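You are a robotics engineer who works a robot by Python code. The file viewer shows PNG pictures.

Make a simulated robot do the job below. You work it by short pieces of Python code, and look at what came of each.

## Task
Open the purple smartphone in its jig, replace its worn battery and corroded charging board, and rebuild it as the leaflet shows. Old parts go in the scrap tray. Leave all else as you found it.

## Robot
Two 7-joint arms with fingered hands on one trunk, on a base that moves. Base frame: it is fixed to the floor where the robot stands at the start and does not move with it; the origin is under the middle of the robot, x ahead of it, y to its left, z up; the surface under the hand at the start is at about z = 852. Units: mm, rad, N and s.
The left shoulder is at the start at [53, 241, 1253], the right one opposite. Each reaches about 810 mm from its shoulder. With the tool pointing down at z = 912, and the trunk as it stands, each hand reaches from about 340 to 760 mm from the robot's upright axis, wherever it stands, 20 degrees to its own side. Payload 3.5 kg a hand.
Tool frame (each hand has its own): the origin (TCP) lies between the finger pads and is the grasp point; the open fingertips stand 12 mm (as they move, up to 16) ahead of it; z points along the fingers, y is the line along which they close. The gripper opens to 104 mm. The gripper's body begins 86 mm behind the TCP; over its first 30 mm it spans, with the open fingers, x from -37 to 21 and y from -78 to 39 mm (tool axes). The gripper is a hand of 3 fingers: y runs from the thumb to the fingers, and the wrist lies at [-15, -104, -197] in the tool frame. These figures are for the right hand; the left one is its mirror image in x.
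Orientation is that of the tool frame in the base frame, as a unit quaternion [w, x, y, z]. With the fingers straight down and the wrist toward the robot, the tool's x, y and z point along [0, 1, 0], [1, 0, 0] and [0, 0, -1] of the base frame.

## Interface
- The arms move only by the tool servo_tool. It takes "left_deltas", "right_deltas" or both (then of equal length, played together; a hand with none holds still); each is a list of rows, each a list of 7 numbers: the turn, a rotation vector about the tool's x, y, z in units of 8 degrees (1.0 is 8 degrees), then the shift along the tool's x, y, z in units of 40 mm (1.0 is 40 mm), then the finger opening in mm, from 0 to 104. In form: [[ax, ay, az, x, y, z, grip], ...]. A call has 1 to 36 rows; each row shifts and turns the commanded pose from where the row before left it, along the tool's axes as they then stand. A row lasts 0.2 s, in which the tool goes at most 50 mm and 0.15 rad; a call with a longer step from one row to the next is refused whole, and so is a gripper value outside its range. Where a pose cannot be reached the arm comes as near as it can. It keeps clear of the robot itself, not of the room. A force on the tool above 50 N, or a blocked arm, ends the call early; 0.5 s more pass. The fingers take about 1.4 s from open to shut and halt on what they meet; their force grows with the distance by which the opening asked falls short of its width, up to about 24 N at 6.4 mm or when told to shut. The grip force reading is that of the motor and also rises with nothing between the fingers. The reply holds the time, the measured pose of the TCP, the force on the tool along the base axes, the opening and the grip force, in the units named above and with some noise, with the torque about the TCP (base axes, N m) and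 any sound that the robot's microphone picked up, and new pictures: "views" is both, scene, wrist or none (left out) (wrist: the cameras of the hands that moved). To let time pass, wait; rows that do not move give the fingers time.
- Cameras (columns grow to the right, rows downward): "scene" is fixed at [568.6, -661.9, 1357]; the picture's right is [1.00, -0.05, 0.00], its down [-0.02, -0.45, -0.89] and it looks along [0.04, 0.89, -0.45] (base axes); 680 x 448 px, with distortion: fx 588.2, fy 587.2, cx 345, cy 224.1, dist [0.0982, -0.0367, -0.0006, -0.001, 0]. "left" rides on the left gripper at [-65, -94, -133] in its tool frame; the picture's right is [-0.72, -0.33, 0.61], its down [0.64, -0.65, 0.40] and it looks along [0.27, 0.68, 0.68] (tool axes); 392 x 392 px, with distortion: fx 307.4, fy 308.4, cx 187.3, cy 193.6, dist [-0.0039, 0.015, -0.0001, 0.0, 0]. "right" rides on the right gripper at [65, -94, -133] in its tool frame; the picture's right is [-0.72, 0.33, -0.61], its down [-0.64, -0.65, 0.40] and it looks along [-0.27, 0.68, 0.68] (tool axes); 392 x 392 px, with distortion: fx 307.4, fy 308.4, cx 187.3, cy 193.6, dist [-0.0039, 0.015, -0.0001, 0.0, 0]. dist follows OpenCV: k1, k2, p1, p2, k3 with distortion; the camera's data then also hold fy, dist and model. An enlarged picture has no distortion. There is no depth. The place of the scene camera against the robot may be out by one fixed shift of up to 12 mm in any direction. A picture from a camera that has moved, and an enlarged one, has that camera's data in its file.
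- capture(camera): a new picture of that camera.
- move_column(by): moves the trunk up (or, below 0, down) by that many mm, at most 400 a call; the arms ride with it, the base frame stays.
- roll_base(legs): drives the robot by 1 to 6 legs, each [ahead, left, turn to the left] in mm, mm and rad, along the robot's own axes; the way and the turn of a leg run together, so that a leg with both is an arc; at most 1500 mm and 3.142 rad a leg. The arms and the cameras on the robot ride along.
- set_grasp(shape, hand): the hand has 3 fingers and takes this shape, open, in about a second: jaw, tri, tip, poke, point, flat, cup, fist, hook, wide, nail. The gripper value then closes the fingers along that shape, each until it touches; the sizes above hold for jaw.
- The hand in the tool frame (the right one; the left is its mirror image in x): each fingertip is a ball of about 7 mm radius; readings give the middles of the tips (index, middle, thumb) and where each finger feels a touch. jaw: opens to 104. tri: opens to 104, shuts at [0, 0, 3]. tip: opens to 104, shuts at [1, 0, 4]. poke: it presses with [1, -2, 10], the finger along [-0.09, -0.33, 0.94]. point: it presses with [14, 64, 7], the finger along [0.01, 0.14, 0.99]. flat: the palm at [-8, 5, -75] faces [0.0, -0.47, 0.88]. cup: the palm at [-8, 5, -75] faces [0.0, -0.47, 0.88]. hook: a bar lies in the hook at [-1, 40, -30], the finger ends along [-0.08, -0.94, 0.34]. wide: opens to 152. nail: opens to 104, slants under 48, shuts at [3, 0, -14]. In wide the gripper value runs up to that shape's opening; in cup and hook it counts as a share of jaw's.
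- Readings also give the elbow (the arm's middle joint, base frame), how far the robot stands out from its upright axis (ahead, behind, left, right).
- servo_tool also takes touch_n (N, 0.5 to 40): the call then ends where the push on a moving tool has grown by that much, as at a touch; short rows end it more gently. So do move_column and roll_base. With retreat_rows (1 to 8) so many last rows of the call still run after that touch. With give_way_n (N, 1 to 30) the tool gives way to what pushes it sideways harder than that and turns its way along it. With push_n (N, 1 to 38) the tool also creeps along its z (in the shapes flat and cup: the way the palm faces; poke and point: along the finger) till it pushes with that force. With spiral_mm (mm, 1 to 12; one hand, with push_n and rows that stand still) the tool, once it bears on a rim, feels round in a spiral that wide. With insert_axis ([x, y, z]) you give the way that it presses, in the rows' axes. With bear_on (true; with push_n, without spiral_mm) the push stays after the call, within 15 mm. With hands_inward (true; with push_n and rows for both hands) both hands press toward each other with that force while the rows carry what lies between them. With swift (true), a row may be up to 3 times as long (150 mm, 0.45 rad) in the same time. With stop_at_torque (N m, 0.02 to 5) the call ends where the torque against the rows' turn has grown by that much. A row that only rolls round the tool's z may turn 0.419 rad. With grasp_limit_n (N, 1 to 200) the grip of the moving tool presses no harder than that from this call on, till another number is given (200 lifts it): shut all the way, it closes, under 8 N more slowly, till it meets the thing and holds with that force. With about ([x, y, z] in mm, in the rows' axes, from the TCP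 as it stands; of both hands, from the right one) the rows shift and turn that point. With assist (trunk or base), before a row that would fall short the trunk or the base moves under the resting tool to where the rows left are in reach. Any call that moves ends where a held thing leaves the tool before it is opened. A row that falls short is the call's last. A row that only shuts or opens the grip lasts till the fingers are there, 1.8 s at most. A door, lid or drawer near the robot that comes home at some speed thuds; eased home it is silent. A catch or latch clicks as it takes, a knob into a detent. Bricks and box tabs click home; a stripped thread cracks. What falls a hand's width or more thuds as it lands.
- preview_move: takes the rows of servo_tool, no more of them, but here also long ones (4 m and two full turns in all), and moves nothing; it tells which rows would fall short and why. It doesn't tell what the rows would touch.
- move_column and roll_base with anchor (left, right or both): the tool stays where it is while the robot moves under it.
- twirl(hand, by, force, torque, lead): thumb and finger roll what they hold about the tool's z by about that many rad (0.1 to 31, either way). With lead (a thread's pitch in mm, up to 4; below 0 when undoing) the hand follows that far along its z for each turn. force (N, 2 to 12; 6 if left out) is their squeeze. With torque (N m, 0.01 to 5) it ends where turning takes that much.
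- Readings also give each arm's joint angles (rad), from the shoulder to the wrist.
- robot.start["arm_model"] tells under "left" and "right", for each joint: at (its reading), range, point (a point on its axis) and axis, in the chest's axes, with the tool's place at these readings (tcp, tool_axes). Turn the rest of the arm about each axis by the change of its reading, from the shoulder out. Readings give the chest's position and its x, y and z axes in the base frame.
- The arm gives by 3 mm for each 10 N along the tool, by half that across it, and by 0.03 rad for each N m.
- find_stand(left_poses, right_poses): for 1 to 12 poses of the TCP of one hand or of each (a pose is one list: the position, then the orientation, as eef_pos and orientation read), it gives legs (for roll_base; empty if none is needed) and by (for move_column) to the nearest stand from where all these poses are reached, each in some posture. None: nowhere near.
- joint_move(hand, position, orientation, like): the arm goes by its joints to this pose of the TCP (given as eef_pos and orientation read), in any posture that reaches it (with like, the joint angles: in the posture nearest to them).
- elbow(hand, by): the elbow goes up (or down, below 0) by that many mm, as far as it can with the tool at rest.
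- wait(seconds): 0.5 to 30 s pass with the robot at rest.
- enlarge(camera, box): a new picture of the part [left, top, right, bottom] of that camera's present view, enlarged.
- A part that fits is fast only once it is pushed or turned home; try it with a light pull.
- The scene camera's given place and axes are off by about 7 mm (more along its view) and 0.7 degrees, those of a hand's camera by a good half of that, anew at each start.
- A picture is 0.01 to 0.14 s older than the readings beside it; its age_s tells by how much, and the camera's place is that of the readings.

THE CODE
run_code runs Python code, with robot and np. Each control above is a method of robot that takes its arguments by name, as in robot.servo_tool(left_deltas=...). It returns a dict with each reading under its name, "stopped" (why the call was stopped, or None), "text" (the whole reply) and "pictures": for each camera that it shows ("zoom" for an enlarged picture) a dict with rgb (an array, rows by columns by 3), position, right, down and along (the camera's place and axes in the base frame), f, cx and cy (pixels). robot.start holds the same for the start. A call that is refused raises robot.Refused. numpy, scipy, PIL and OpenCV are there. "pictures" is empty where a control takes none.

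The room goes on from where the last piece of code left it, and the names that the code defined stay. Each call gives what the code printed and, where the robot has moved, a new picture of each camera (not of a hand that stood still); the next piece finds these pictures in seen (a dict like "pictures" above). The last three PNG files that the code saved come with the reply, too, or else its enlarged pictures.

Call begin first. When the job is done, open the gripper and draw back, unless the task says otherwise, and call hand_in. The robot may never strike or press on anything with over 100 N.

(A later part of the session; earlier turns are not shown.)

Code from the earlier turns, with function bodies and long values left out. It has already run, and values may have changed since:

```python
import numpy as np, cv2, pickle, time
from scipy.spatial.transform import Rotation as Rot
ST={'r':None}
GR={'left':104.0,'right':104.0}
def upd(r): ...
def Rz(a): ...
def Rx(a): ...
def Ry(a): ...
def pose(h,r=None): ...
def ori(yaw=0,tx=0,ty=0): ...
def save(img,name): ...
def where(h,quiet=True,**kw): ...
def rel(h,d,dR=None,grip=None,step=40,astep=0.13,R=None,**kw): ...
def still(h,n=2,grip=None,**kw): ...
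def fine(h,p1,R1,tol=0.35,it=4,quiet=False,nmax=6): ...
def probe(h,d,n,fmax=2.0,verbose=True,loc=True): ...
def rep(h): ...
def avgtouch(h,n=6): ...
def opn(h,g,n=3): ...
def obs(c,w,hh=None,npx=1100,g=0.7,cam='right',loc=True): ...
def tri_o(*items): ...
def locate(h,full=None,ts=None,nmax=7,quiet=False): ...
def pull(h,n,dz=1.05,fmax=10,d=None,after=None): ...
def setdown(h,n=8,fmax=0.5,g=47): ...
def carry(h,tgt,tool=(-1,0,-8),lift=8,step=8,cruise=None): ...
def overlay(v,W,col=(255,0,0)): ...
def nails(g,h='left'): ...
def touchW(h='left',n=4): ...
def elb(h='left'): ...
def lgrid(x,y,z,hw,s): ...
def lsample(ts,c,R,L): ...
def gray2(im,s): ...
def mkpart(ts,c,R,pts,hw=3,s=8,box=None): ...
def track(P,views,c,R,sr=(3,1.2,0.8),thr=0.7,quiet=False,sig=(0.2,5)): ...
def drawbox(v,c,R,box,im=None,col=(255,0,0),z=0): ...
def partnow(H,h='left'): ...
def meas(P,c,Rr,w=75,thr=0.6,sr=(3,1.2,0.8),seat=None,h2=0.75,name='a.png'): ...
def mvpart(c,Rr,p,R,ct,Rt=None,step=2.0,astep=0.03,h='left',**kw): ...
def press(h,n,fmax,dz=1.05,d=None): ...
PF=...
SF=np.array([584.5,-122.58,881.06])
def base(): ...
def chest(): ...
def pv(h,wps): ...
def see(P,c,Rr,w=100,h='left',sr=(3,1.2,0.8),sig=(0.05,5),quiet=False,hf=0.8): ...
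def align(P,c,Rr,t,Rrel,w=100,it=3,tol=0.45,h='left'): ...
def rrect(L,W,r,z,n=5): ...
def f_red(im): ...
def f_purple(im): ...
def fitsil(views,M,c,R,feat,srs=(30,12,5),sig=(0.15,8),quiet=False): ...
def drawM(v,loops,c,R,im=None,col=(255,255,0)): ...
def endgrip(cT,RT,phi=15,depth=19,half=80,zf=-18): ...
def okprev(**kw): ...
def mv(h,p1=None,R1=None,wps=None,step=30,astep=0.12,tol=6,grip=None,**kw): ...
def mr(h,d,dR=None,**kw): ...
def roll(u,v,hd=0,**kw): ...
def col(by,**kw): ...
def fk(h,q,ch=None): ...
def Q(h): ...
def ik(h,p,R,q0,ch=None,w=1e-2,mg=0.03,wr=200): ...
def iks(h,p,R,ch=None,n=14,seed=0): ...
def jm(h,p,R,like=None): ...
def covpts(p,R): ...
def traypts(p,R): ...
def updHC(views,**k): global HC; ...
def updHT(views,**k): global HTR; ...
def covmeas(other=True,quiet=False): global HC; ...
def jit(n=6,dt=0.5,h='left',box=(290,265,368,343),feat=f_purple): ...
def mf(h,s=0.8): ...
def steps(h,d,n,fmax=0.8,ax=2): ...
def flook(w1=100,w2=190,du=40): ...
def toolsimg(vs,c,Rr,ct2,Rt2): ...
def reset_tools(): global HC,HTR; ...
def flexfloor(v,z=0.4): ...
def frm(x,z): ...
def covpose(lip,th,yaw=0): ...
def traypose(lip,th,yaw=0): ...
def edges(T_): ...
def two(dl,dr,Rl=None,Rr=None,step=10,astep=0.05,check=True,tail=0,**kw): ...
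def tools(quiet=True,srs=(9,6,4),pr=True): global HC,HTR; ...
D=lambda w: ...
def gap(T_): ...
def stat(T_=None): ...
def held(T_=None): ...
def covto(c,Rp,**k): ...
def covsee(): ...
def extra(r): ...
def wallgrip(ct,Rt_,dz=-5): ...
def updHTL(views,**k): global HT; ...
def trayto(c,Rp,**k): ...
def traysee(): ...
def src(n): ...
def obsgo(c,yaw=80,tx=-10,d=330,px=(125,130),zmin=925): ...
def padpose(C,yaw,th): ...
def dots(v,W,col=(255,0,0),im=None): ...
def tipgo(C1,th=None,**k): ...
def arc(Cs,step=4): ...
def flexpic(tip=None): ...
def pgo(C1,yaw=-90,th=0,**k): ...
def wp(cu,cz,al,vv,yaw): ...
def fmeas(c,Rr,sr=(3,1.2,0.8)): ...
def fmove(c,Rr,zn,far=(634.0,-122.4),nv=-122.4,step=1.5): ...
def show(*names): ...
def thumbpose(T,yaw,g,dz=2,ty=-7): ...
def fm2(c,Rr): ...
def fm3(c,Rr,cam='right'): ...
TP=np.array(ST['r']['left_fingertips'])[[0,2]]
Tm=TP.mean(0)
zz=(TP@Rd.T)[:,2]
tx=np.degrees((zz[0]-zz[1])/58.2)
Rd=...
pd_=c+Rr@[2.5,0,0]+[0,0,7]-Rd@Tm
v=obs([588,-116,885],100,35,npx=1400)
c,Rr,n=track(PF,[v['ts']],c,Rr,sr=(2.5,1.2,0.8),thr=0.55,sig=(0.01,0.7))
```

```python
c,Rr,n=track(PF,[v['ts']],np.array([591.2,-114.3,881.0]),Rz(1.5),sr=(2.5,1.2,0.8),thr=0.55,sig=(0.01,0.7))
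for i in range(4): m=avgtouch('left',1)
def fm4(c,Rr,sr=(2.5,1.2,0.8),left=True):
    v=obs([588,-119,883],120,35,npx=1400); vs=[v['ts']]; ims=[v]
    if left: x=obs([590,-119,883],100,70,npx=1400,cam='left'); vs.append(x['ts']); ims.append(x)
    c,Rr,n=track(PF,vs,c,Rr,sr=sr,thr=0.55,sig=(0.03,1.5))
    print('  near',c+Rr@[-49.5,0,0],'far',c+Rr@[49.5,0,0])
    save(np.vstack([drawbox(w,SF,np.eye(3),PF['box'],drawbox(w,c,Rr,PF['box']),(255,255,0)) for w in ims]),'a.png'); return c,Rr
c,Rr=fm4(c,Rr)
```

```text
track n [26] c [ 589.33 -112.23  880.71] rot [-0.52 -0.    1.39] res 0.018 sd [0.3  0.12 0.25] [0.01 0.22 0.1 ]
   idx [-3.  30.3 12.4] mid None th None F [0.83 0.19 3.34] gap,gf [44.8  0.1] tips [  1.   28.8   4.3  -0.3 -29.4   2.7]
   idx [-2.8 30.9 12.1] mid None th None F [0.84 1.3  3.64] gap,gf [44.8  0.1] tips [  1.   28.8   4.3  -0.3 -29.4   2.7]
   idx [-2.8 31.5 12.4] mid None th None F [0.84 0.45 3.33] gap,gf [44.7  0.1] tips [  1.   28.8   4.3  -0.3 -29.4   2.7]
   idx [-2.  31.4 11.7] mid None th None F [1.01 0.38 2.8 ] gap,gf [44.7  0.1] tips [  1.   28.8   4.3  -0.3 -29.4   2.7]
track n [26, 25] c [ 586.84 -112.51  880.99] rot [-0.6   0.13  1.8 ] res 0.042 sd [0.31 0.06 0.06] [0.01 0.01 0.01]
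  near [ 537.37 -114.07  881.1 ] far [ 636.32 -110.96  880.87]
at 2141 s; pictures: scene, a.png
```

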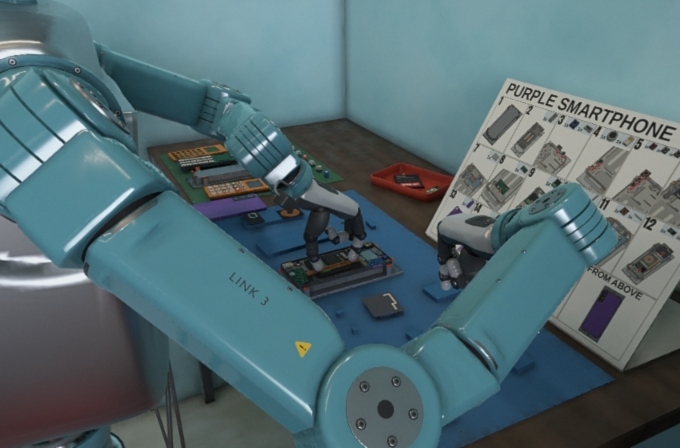

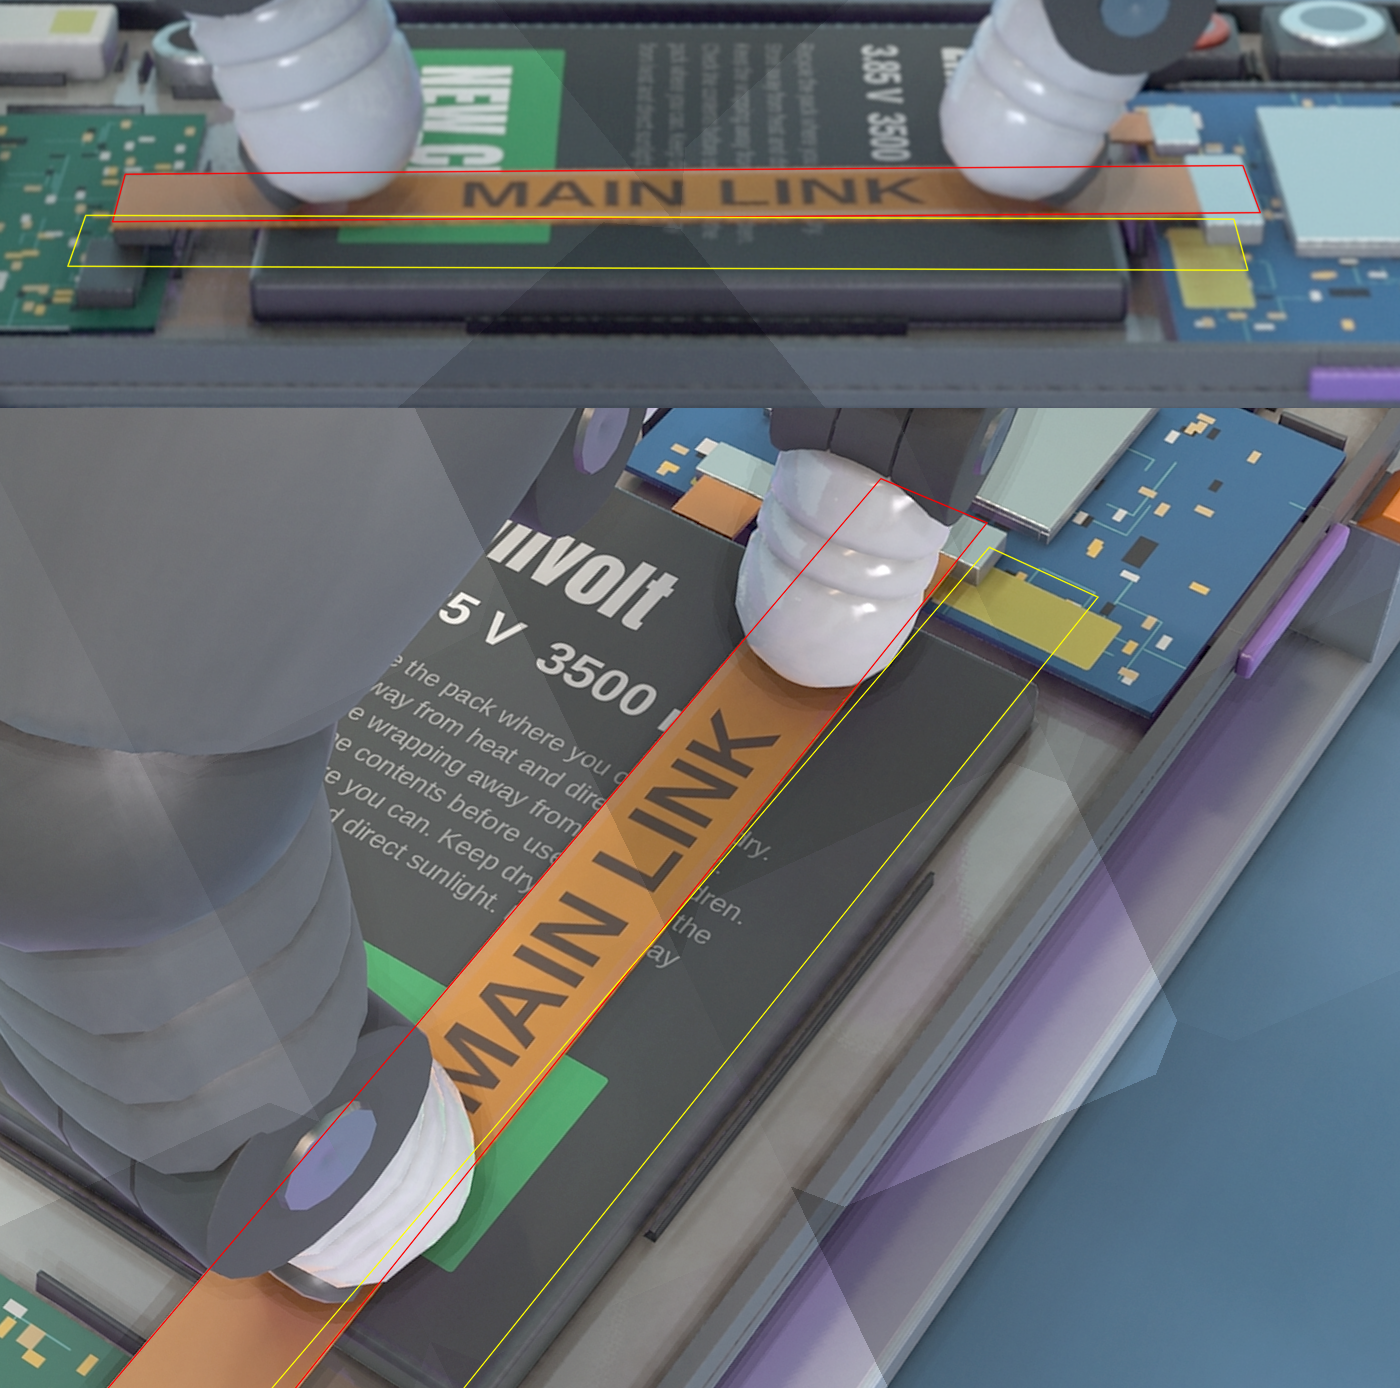

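```python
p,R=pose('left'); dR=Ry(-0.4); Tt=R@np.array([-3,10,12.2]); rel('left',Tt-dR@Tt+[0,0,-0.0],dR); m=avgtouch('left',2)
r=rel('left',[-1.0,-4,0],step=1); extra(r); m=avgtouch('left',2)
c,Rr=fm4(c+[-1,-4,0],Rr)
```

```text
idx [-3.5  30.55 12.05] mid None th [ -3.4  -32.85  11.55] F [0.26 0.2  3.22] gap,gf [43.9  0.1] tips [ -0.5   28.35   3.8   -0.3  -29.4    2.7 ]
   idx [ 0.1 30.7 11.4] mid None th [ -0.7 -33.   11.3] F [-0.11 -0.25  2.52] gap,gf [44.35  0.05] tips [  0.3   29.     3.9   -0.9  -29.85   2.45]
track: too few [0, 0]
  near [ 536.37 -118.07  881.1 ] far [ 635.32 -114.96  880.87]
at 2146 s; pictures: scene, left, a.png
```

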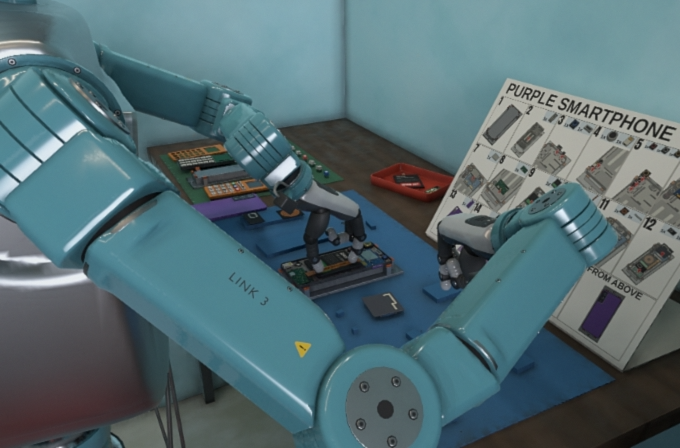

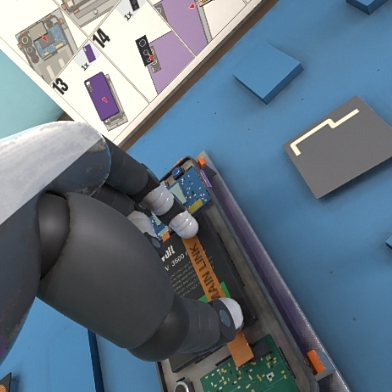

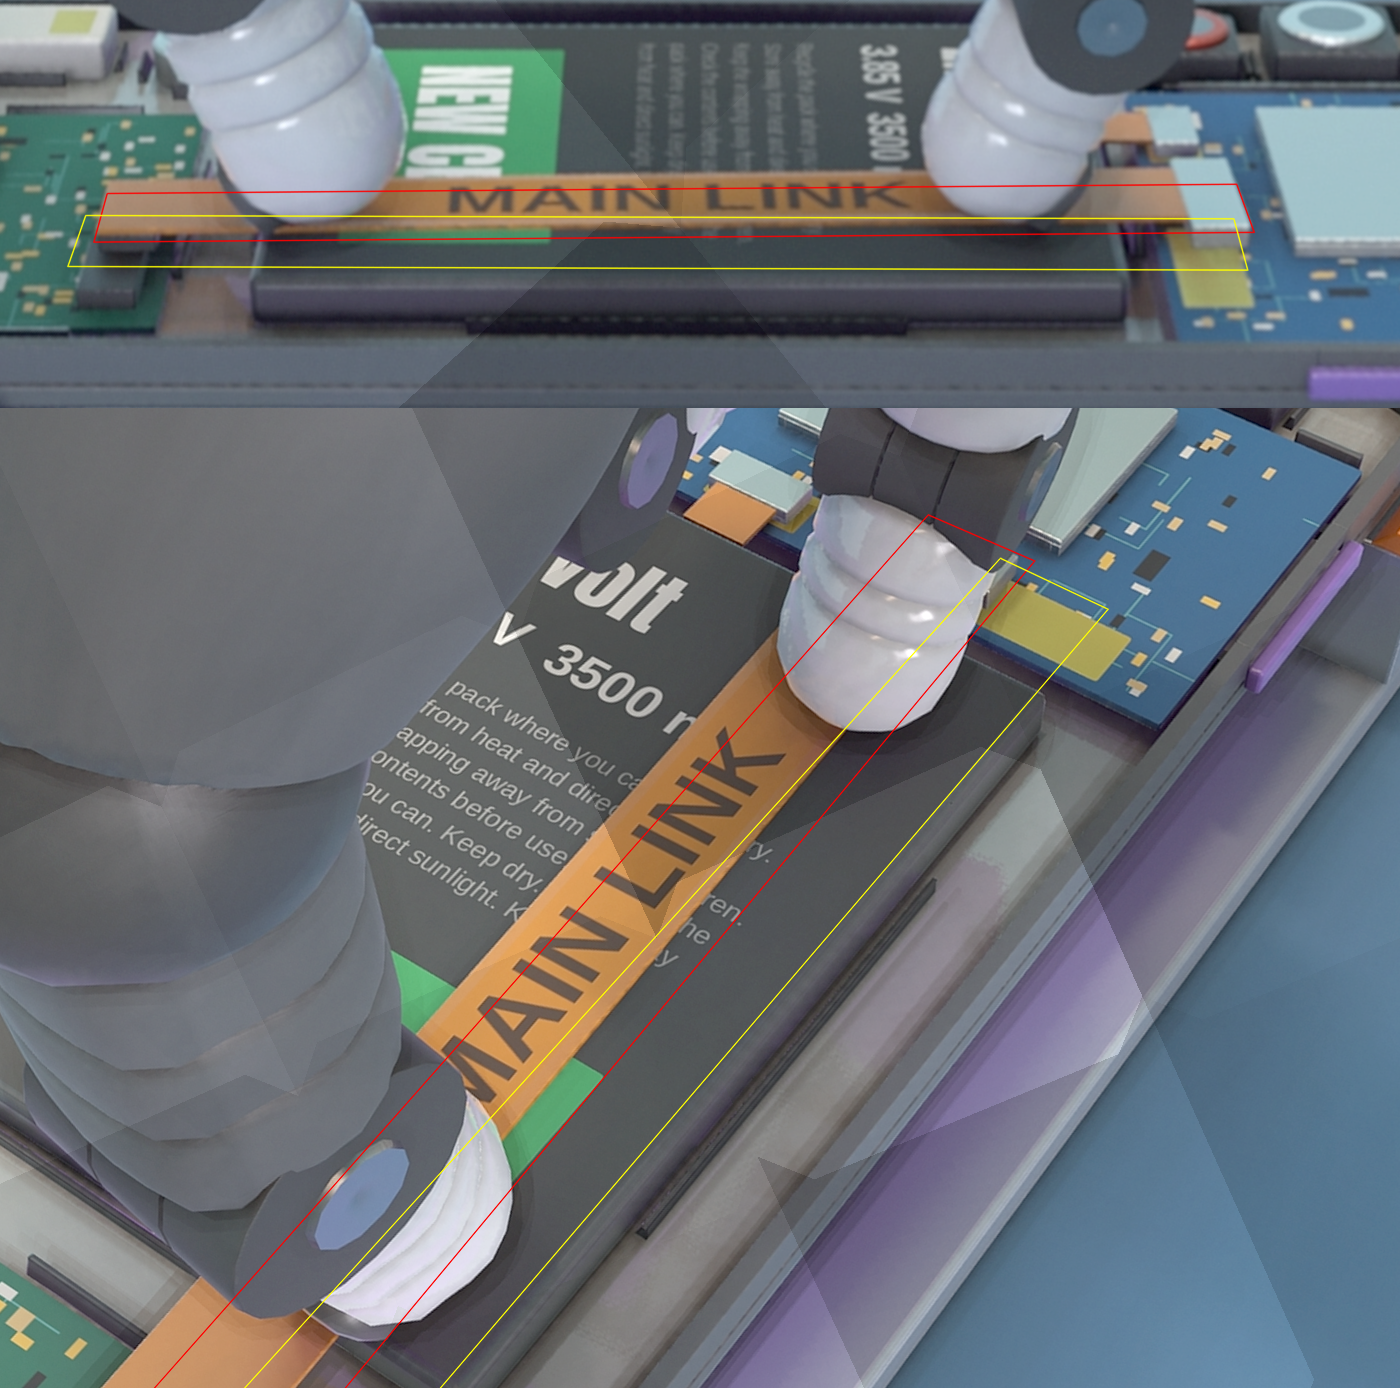

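```python
rel('left',[0,0,4],step=2); still('left',2); c,Rr=fm4(c+[0,2.7,0],Rr); print(ST['r']['left_fingertips'])
p,R,n=where('left'); print(p,np.degrees(Rot.from_matrix(R@ori(0).T).as_rotvec()))
NC=np.array([[-3.5,30.8,12.2],[-3.7,-33.0,11.9]])
print(p+NC@R.T)
```

```text
track n [26, 24] c [ 587.3  -112.56  880.95] rot [-1.03  0.09  2.02] res 0.066 sd [0.36 0.07 0.07] [0.01 0.01 0.01]
  near [ 537.83 -114.31  881.05] far [ 636.76 -110.82  880.86]
[[-0.2, 28.5, 3.8], [8.8, -3.4, -46.7], [-0.5, -29.5, 1.8]]
[ 586.54 -118.71  894.46] [-0.32 -0.    1.64]
[[ 617.43 -121.4   882.28]
 [ 553.66 -123.42  882.58]]
at 2148 s; pictures: scene, left, a.png
```

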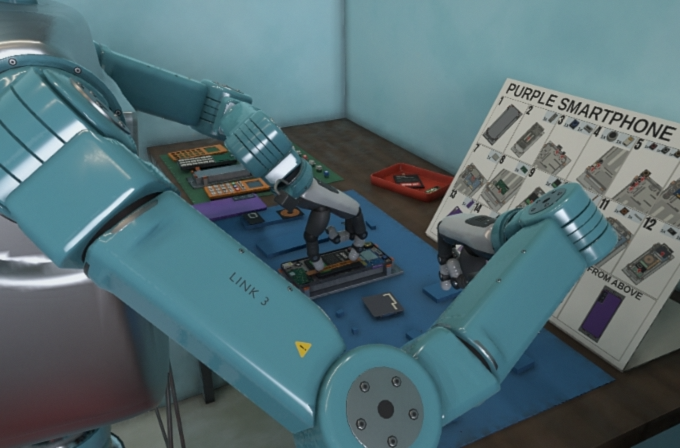

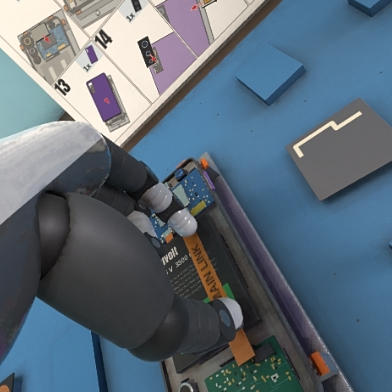

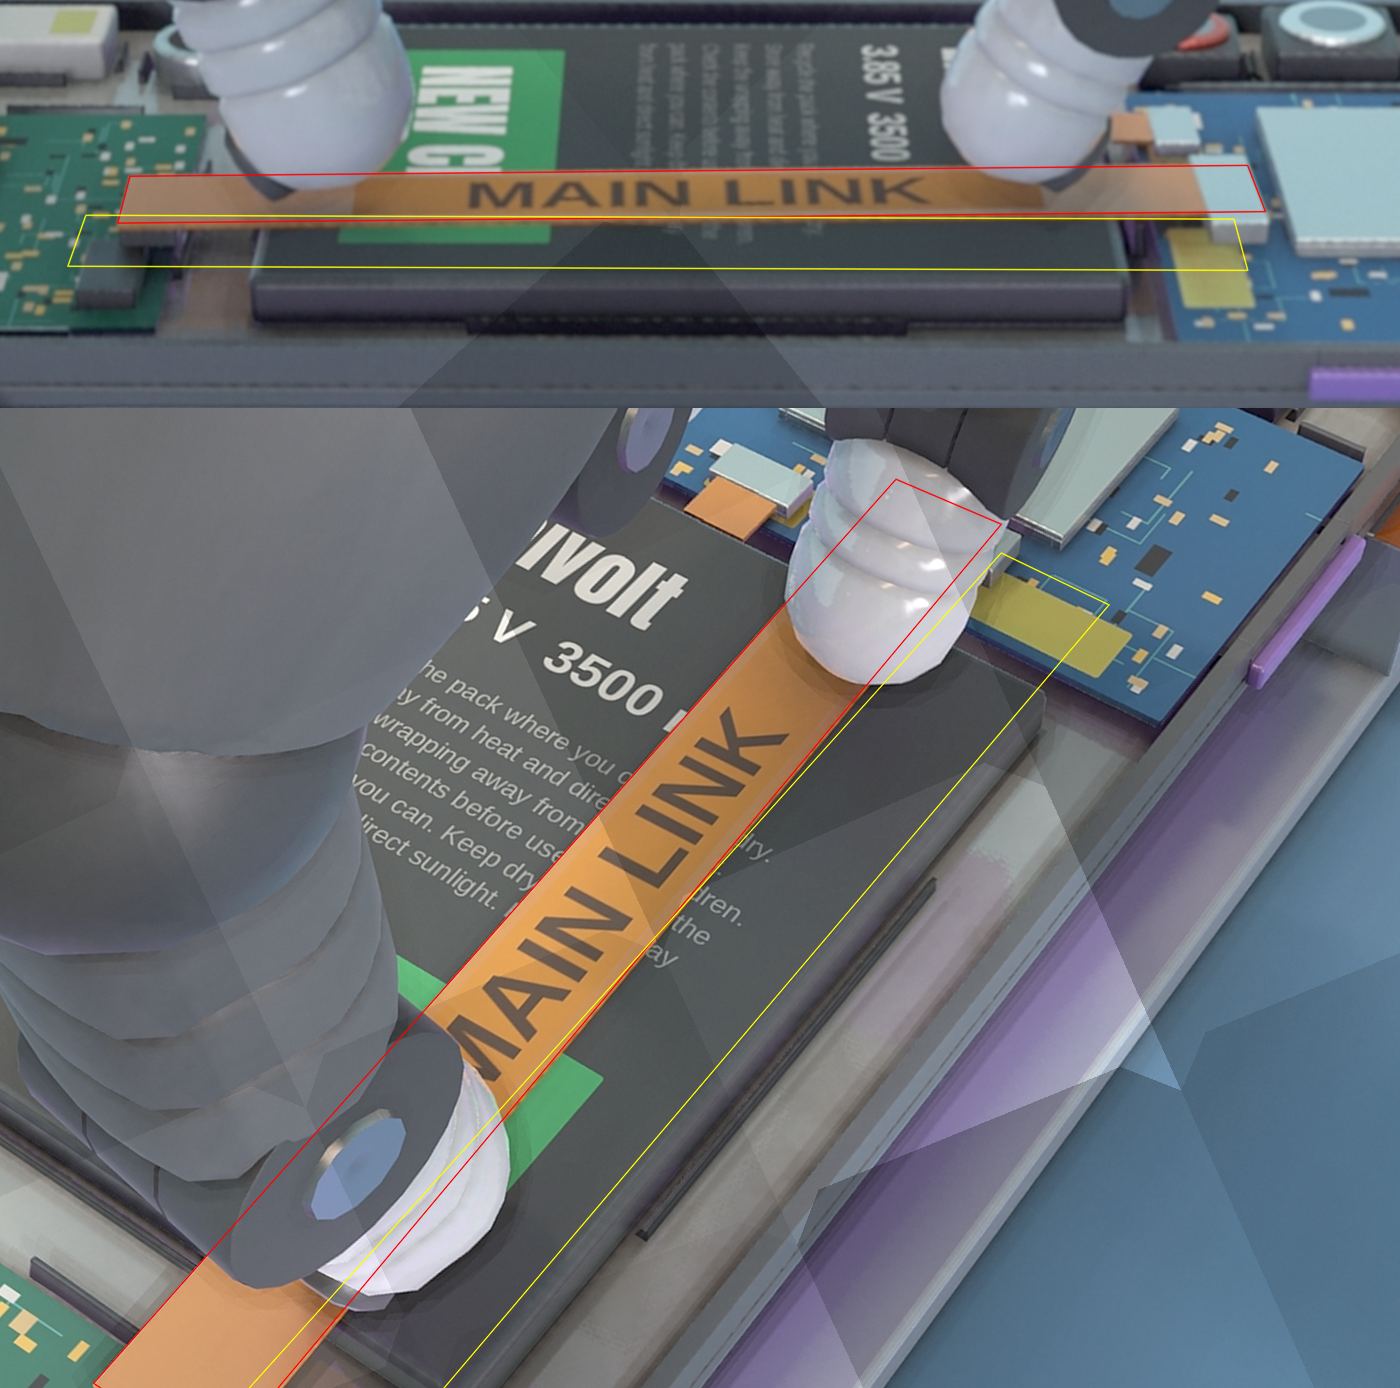

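```python
rel('left',[0,0,10],step=4); opn('left',36); still('left',2); TP=np.array(ST['r']['left_fingertips'])[[0,2]]; print(TP)
NC=TP+np.array([[-3.6,2.3,8.3],[-3.5,-3.7,9.2]])
def levelR(yaw,roll):
    R=Rz(yaw)@Rx(roll)@ori(0)
    for i in range(3):
        W=NC@R.T; R=Rz(yaw)@Ry(np.degrees((W[0,2]-W[1,2])/np.linalg.norm(W[0]-W[1])))@Rz(-yaw)@R
        W=NC@R.T; R=Rz(yaw-np.degrees(np.arctan2(*(W[0]-W[1])[[1,0]])))@R
    return R
Rf=levelR(2.0,4); print(NC@Rf.T)
pf=np.array([588.5,c[1]+5+2.5,880.55])-(NC@Rf.T).mean(0)
mv('left',pf+[0,0,12],Rf,step=8); p,R=fine('left',pf+[0,0,3.5],Rf,it=3)
p,f=probe('left',[0,0,-1.05],7,1.0); m=avgtouch('left',3)
c,Rr=fm4(c,Rr)
```

```text
[[ -0.2  25.4   4.3]
 [ -0.8 -26.8   3.3]]
[[ 27.78  -2.18 -12.8 ]
 [-30.39  -4.22 -12.8 ]]
 fine left n 6 e [ 0.65  0.04 -8.31] er [0.12 0.61 0.01]
 fine left n 6 e [0.57 0.04 0.22] er [-0.42 -0.32 -0.01]
 fine left n 6 e [-0.76 -0.58  0.27] er [ 0.24 -0.1  -0.03]
 fine left n 6 e [-0.1   0.45  0.22] er [-0.13  0.13  0.  ]
   0 [ 590.08 -102.24  896.89] F [-0.65 -0.13 -0.14] gap 34.8 None
   1 [ 590.04 -102.32  895.49] F [-0.43 -0.15 -0.52] gap 34.8 None
   2 [ 590.01 -102.3   894.49] F [-0.4   0.26 -0.75] gap 34.8 None
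   3 [ 589.99 -102.29  893.37] F [-0.34 -0.17 -0.45] gap 34.8 None
   4 [ 589.95 -102.27  892.34] F [-0.29 -0.31 -0.6 ] gap 34.8 None
   5 [ 589.85 -102.33  891.78] F [-0.15 -0.25  1.  ] gap 37.5 [None, None, [-3.7, -28.7, 11.3]]
   6 [ 589.53 -102.5   891.4 ] F [-0.3  -0.12  2.18] gap 33.1 [[-3.0, 24.2, 12.0], None, [-4.3, -26.6, 11.6]]
   idx [-2.4  28.07 11.73] mid None th [ -3.5  -29.87  12.5 ] F [-0.1   0.14  3.92] gap,gf [36.67  0.03] tips [ -0.33  25.03   4.1    0.17 -26.67   2.83]
track n [26, 26] c [ 587.32 -112.57  880.97] rot [-0.75  0.06  1.94] res 0.021 sd [0.27 0.05 0.05] [0.01 0.01 0.01]
  near [ 537.85 -114.25  881.03] far [ 636.79 -110.9   880.92]
at 2164 s; pictures: scene, left, a.png
```

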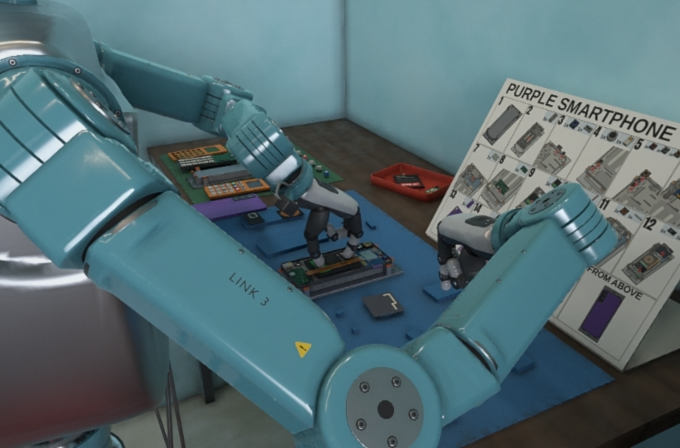

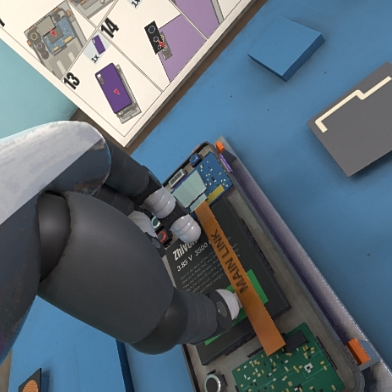

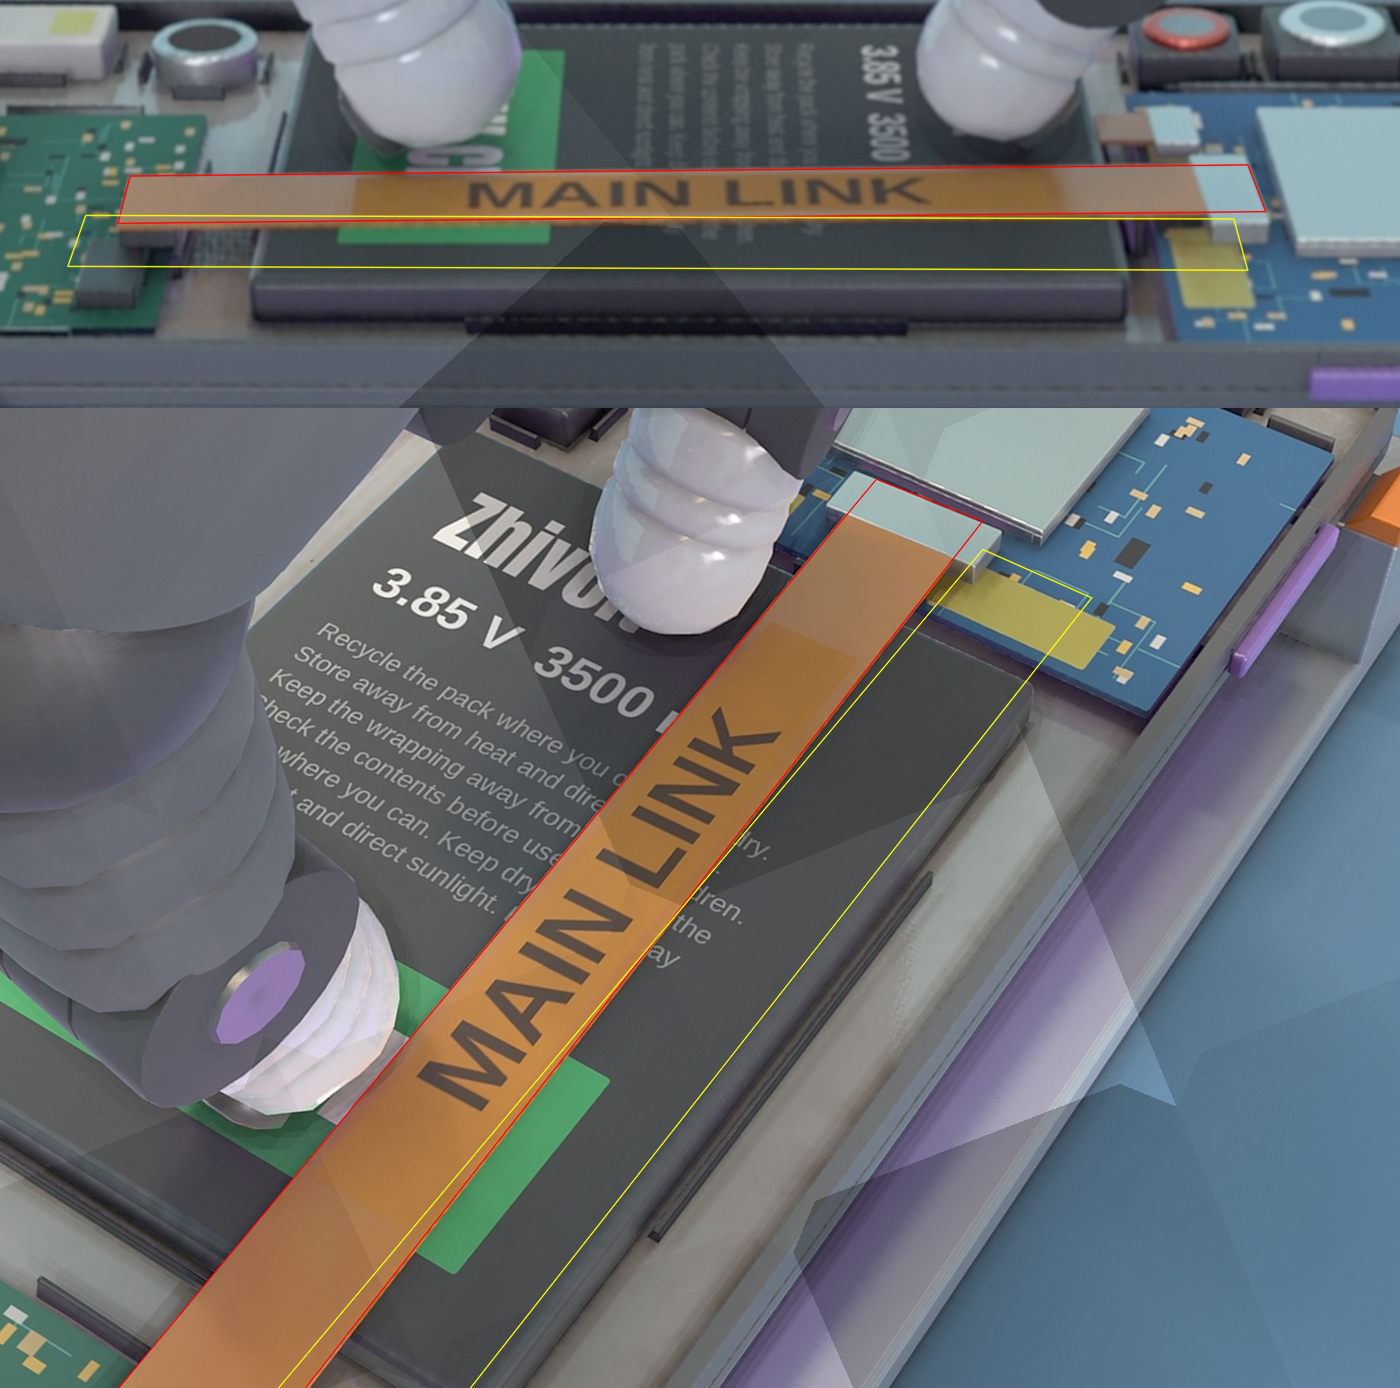

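```python
r=rel('left',[0,-2.2,0.15],step=1.1); r=rel('left',[-1.3,-3.8,0],Rz(-0.7),step=1.1); extra(r); m=avgtouch('left',1)
c,Rr=fm4(c+[-0.7,-3,0],Rz(1.5))
```

```text
idx [-3.7 27.6 12.1] mid None th [ -4.2 -29.9  12. ] F [0.41 2.25 5.13] gap,gf [36.1  0.1] tips [ -0.5  24.9   4.   -0.3 -26.2   3.1]
track n [26, 26] c [ 587.44 -115.12  880.95] rot [-0.66  0.03  1.46] res 0.023 sd [0.28 0.05 0.05] [0.01 0.01 0.01]
  near [ 537.96 -116.39  880.99] far [ 636.92 -113.86  880.92]
at 2167 s; pictures: scene, left, a.png
```

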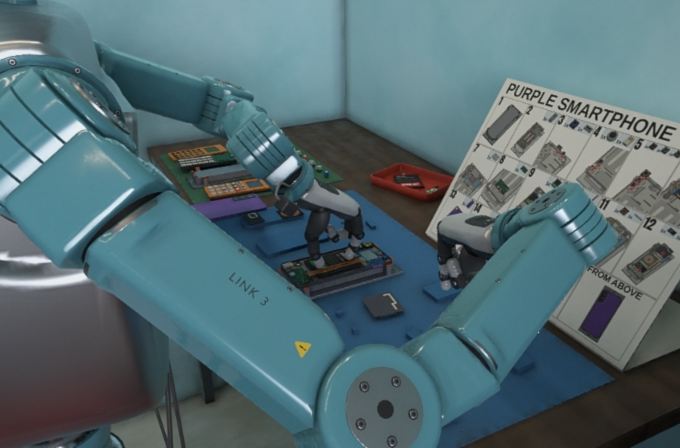

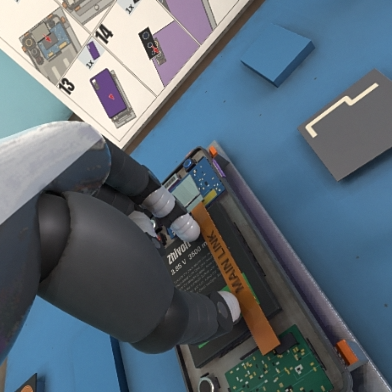

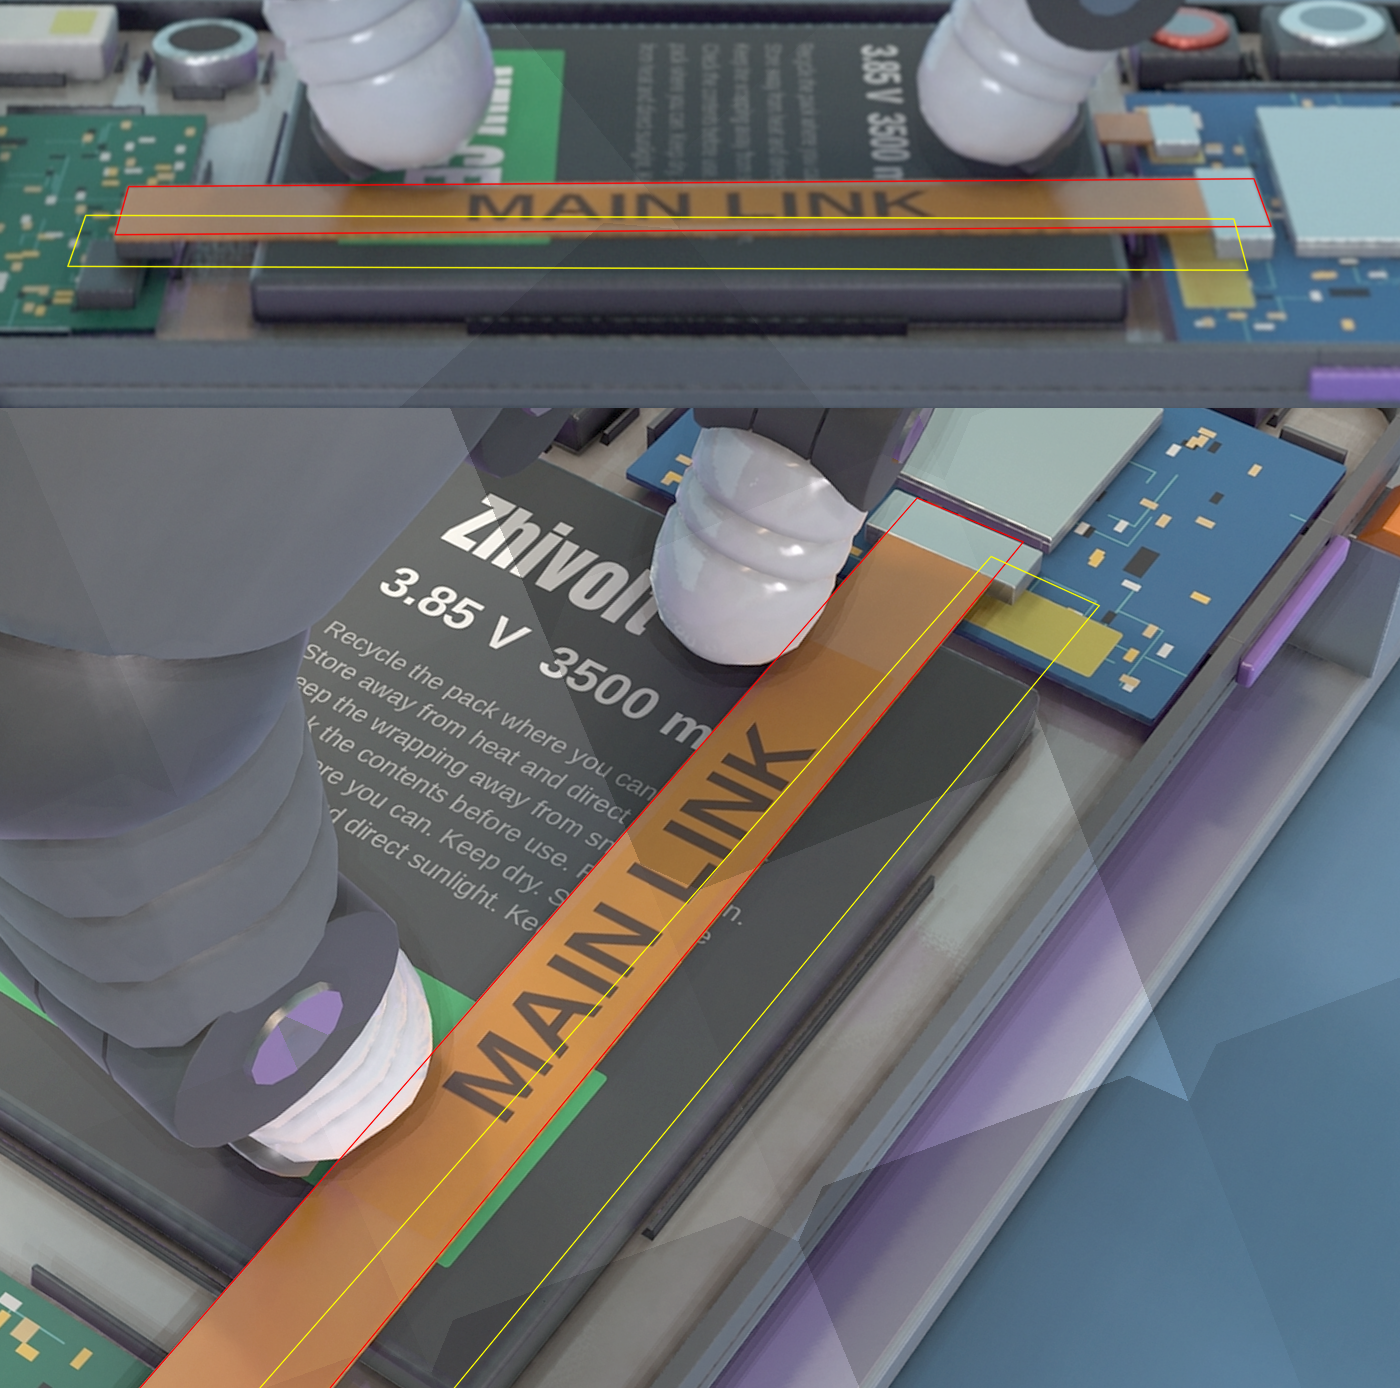

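```python
r=rel('left',[-2.2,-4.2,0.25],Rz(-0.9),step=1.2); extra(r); m=avgtouch('left',1)
c,Rr=fm4(c+[-1,-4,0],Rz(0.6))
```

```text
idx [-3.4 26.  12.4] mid None th [ -5.1 -29.3  12.4] F [0.05 0.7  3.32] gap,gf [35.4  0. ] tips [  0.3  23.5   3.7  -1.  -26.4   2.4]
track n [26, 26] c [ 587.4  -119.64  881.01] rot [-0.78  0.11  1.2 ] res 0.024 sd [0.28 0.05 0.05] [0.01 0.01 0.01]
  near [ 537.91 -120.67  881.11] far [ 636.89 -118.6   880.91]
at 2169 s; pictures: scene, left, a.png
```

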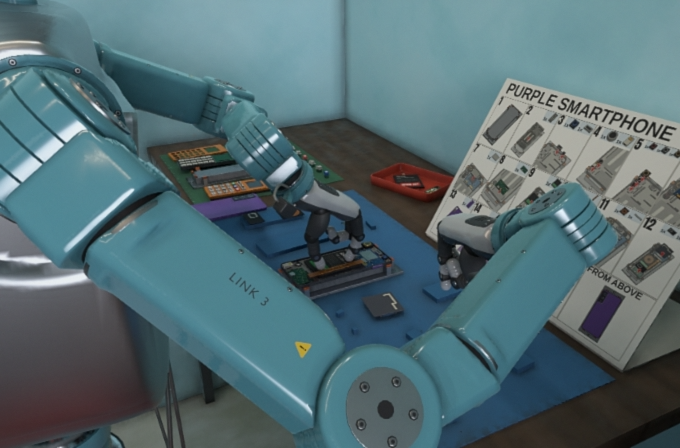

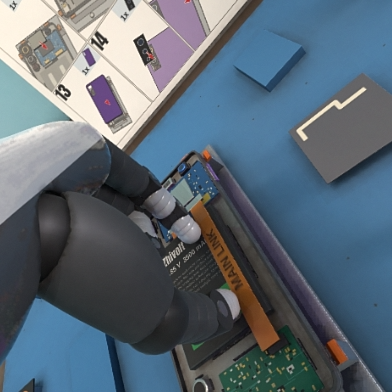

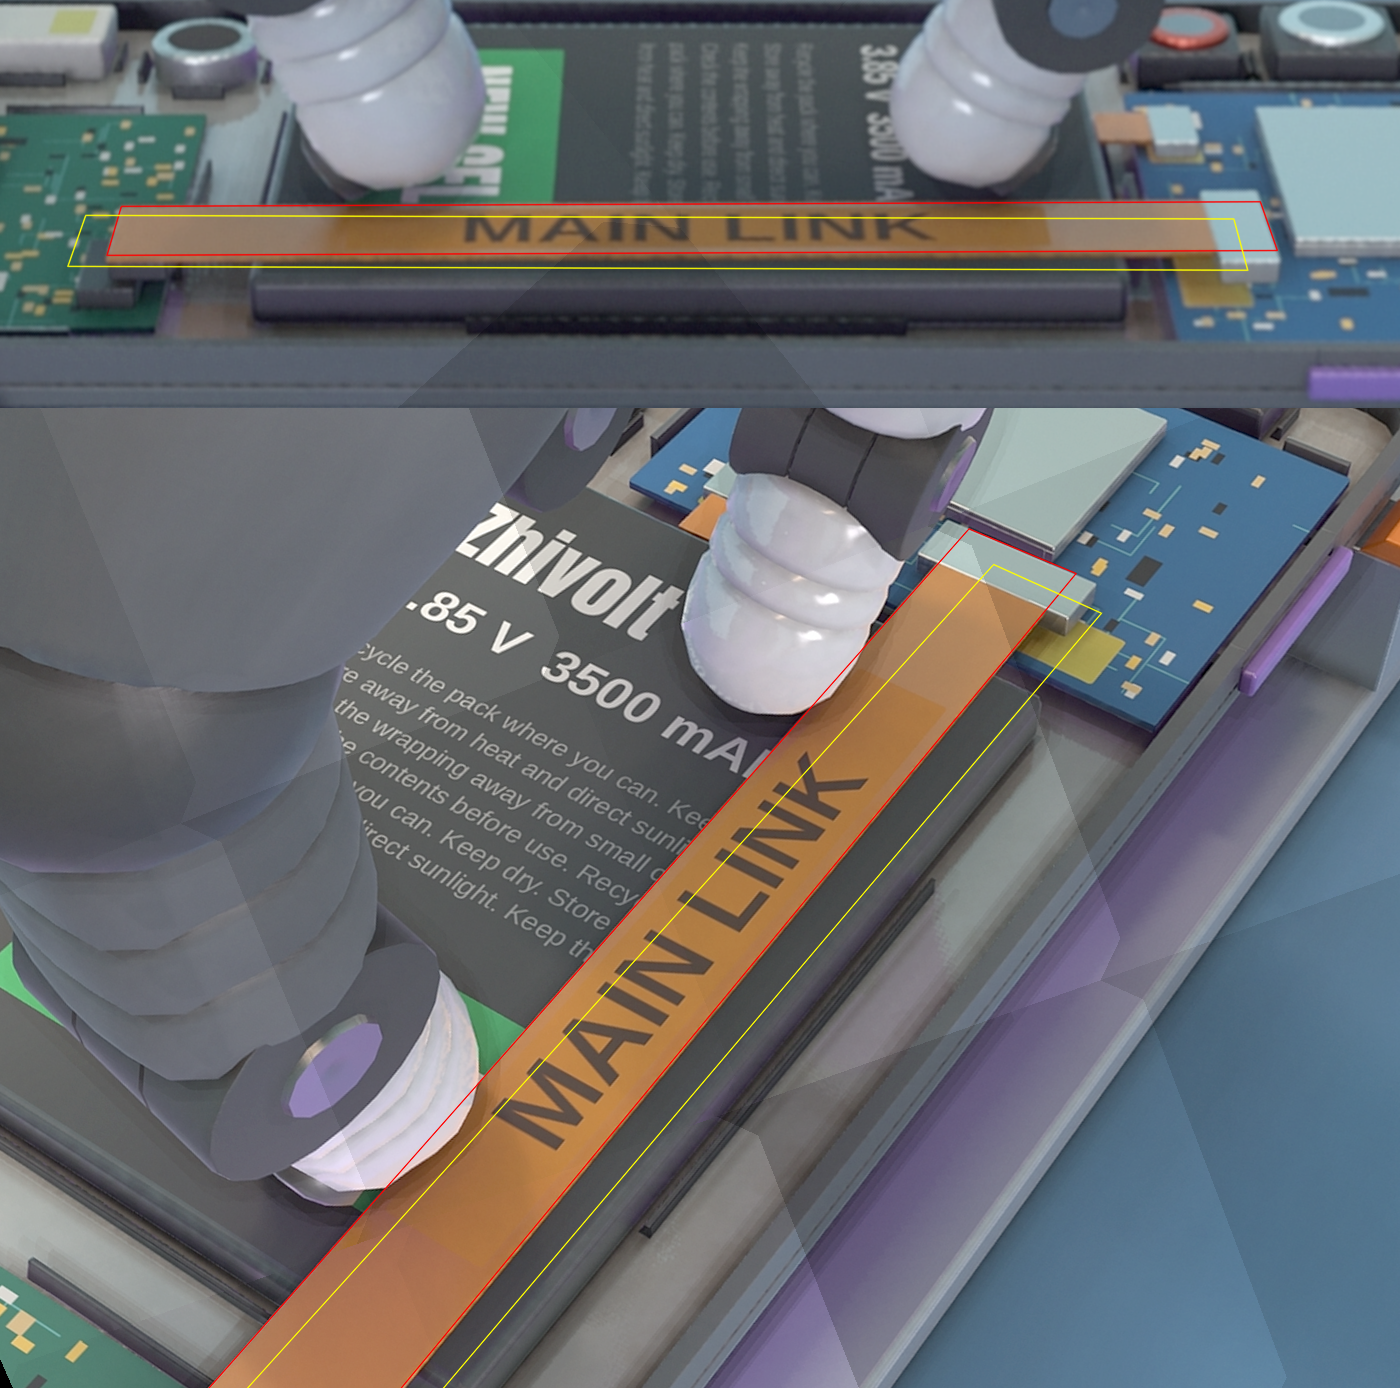

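```python
for k in (0.6,1.0):
    yaw=np.degrees(np.arctan2(Rr[1,0],Rr[0,0])); e=(-122.5-c[1])*k
    if e>-0.35 and abs(yaw)<0.4: break
    r=rel('left',[-0.3,min(e,0)+0.1,0],Rz(-yaw*0.9),step=1.0); extra(r); m=avgtouch('left',1)
    c,Rr=fm4(c+[0,e,0],Rz(yaw*0.3))
```

```text
idx None mid None th [ -3.1 -30.   11.3] F [0.76 1.03 4.54] gap,gf [36.7  0.1] tips [  0.1  26.3   4.   -0.4 -25.5   2.6]
track n [26, 26] c [ 587.48 -121.1   880.96] rot [-0.75  0.04 -0.08] res 0.018 sd [0.27 0.05 0.05] [0.01 0.01 0.01]
  near [ 537.98 -121.03  881.  ] far [ 636.98 -121.17  880.93]
   idx [-2.7 26.9 11.6] mid None th [ -3.7 -30.   11.8] F [0.91 1.52 5.06] gap,gf [36.5  0. ] tips [  0.2  24.7   4.    1.2 -25.9   3.3]
track n [26, 26] c [ 587.42 -121.94  880.99] rot [-0.66  0.07 -0.73] res 0.034 sd [0.29 0.05 0.05] [0.01 0.01 0.01]
  near [ 537.92 -121.31  881.05] far [ 636.92 -122.58  880.94]
at 2172 s; pictures: scene, a.png
```

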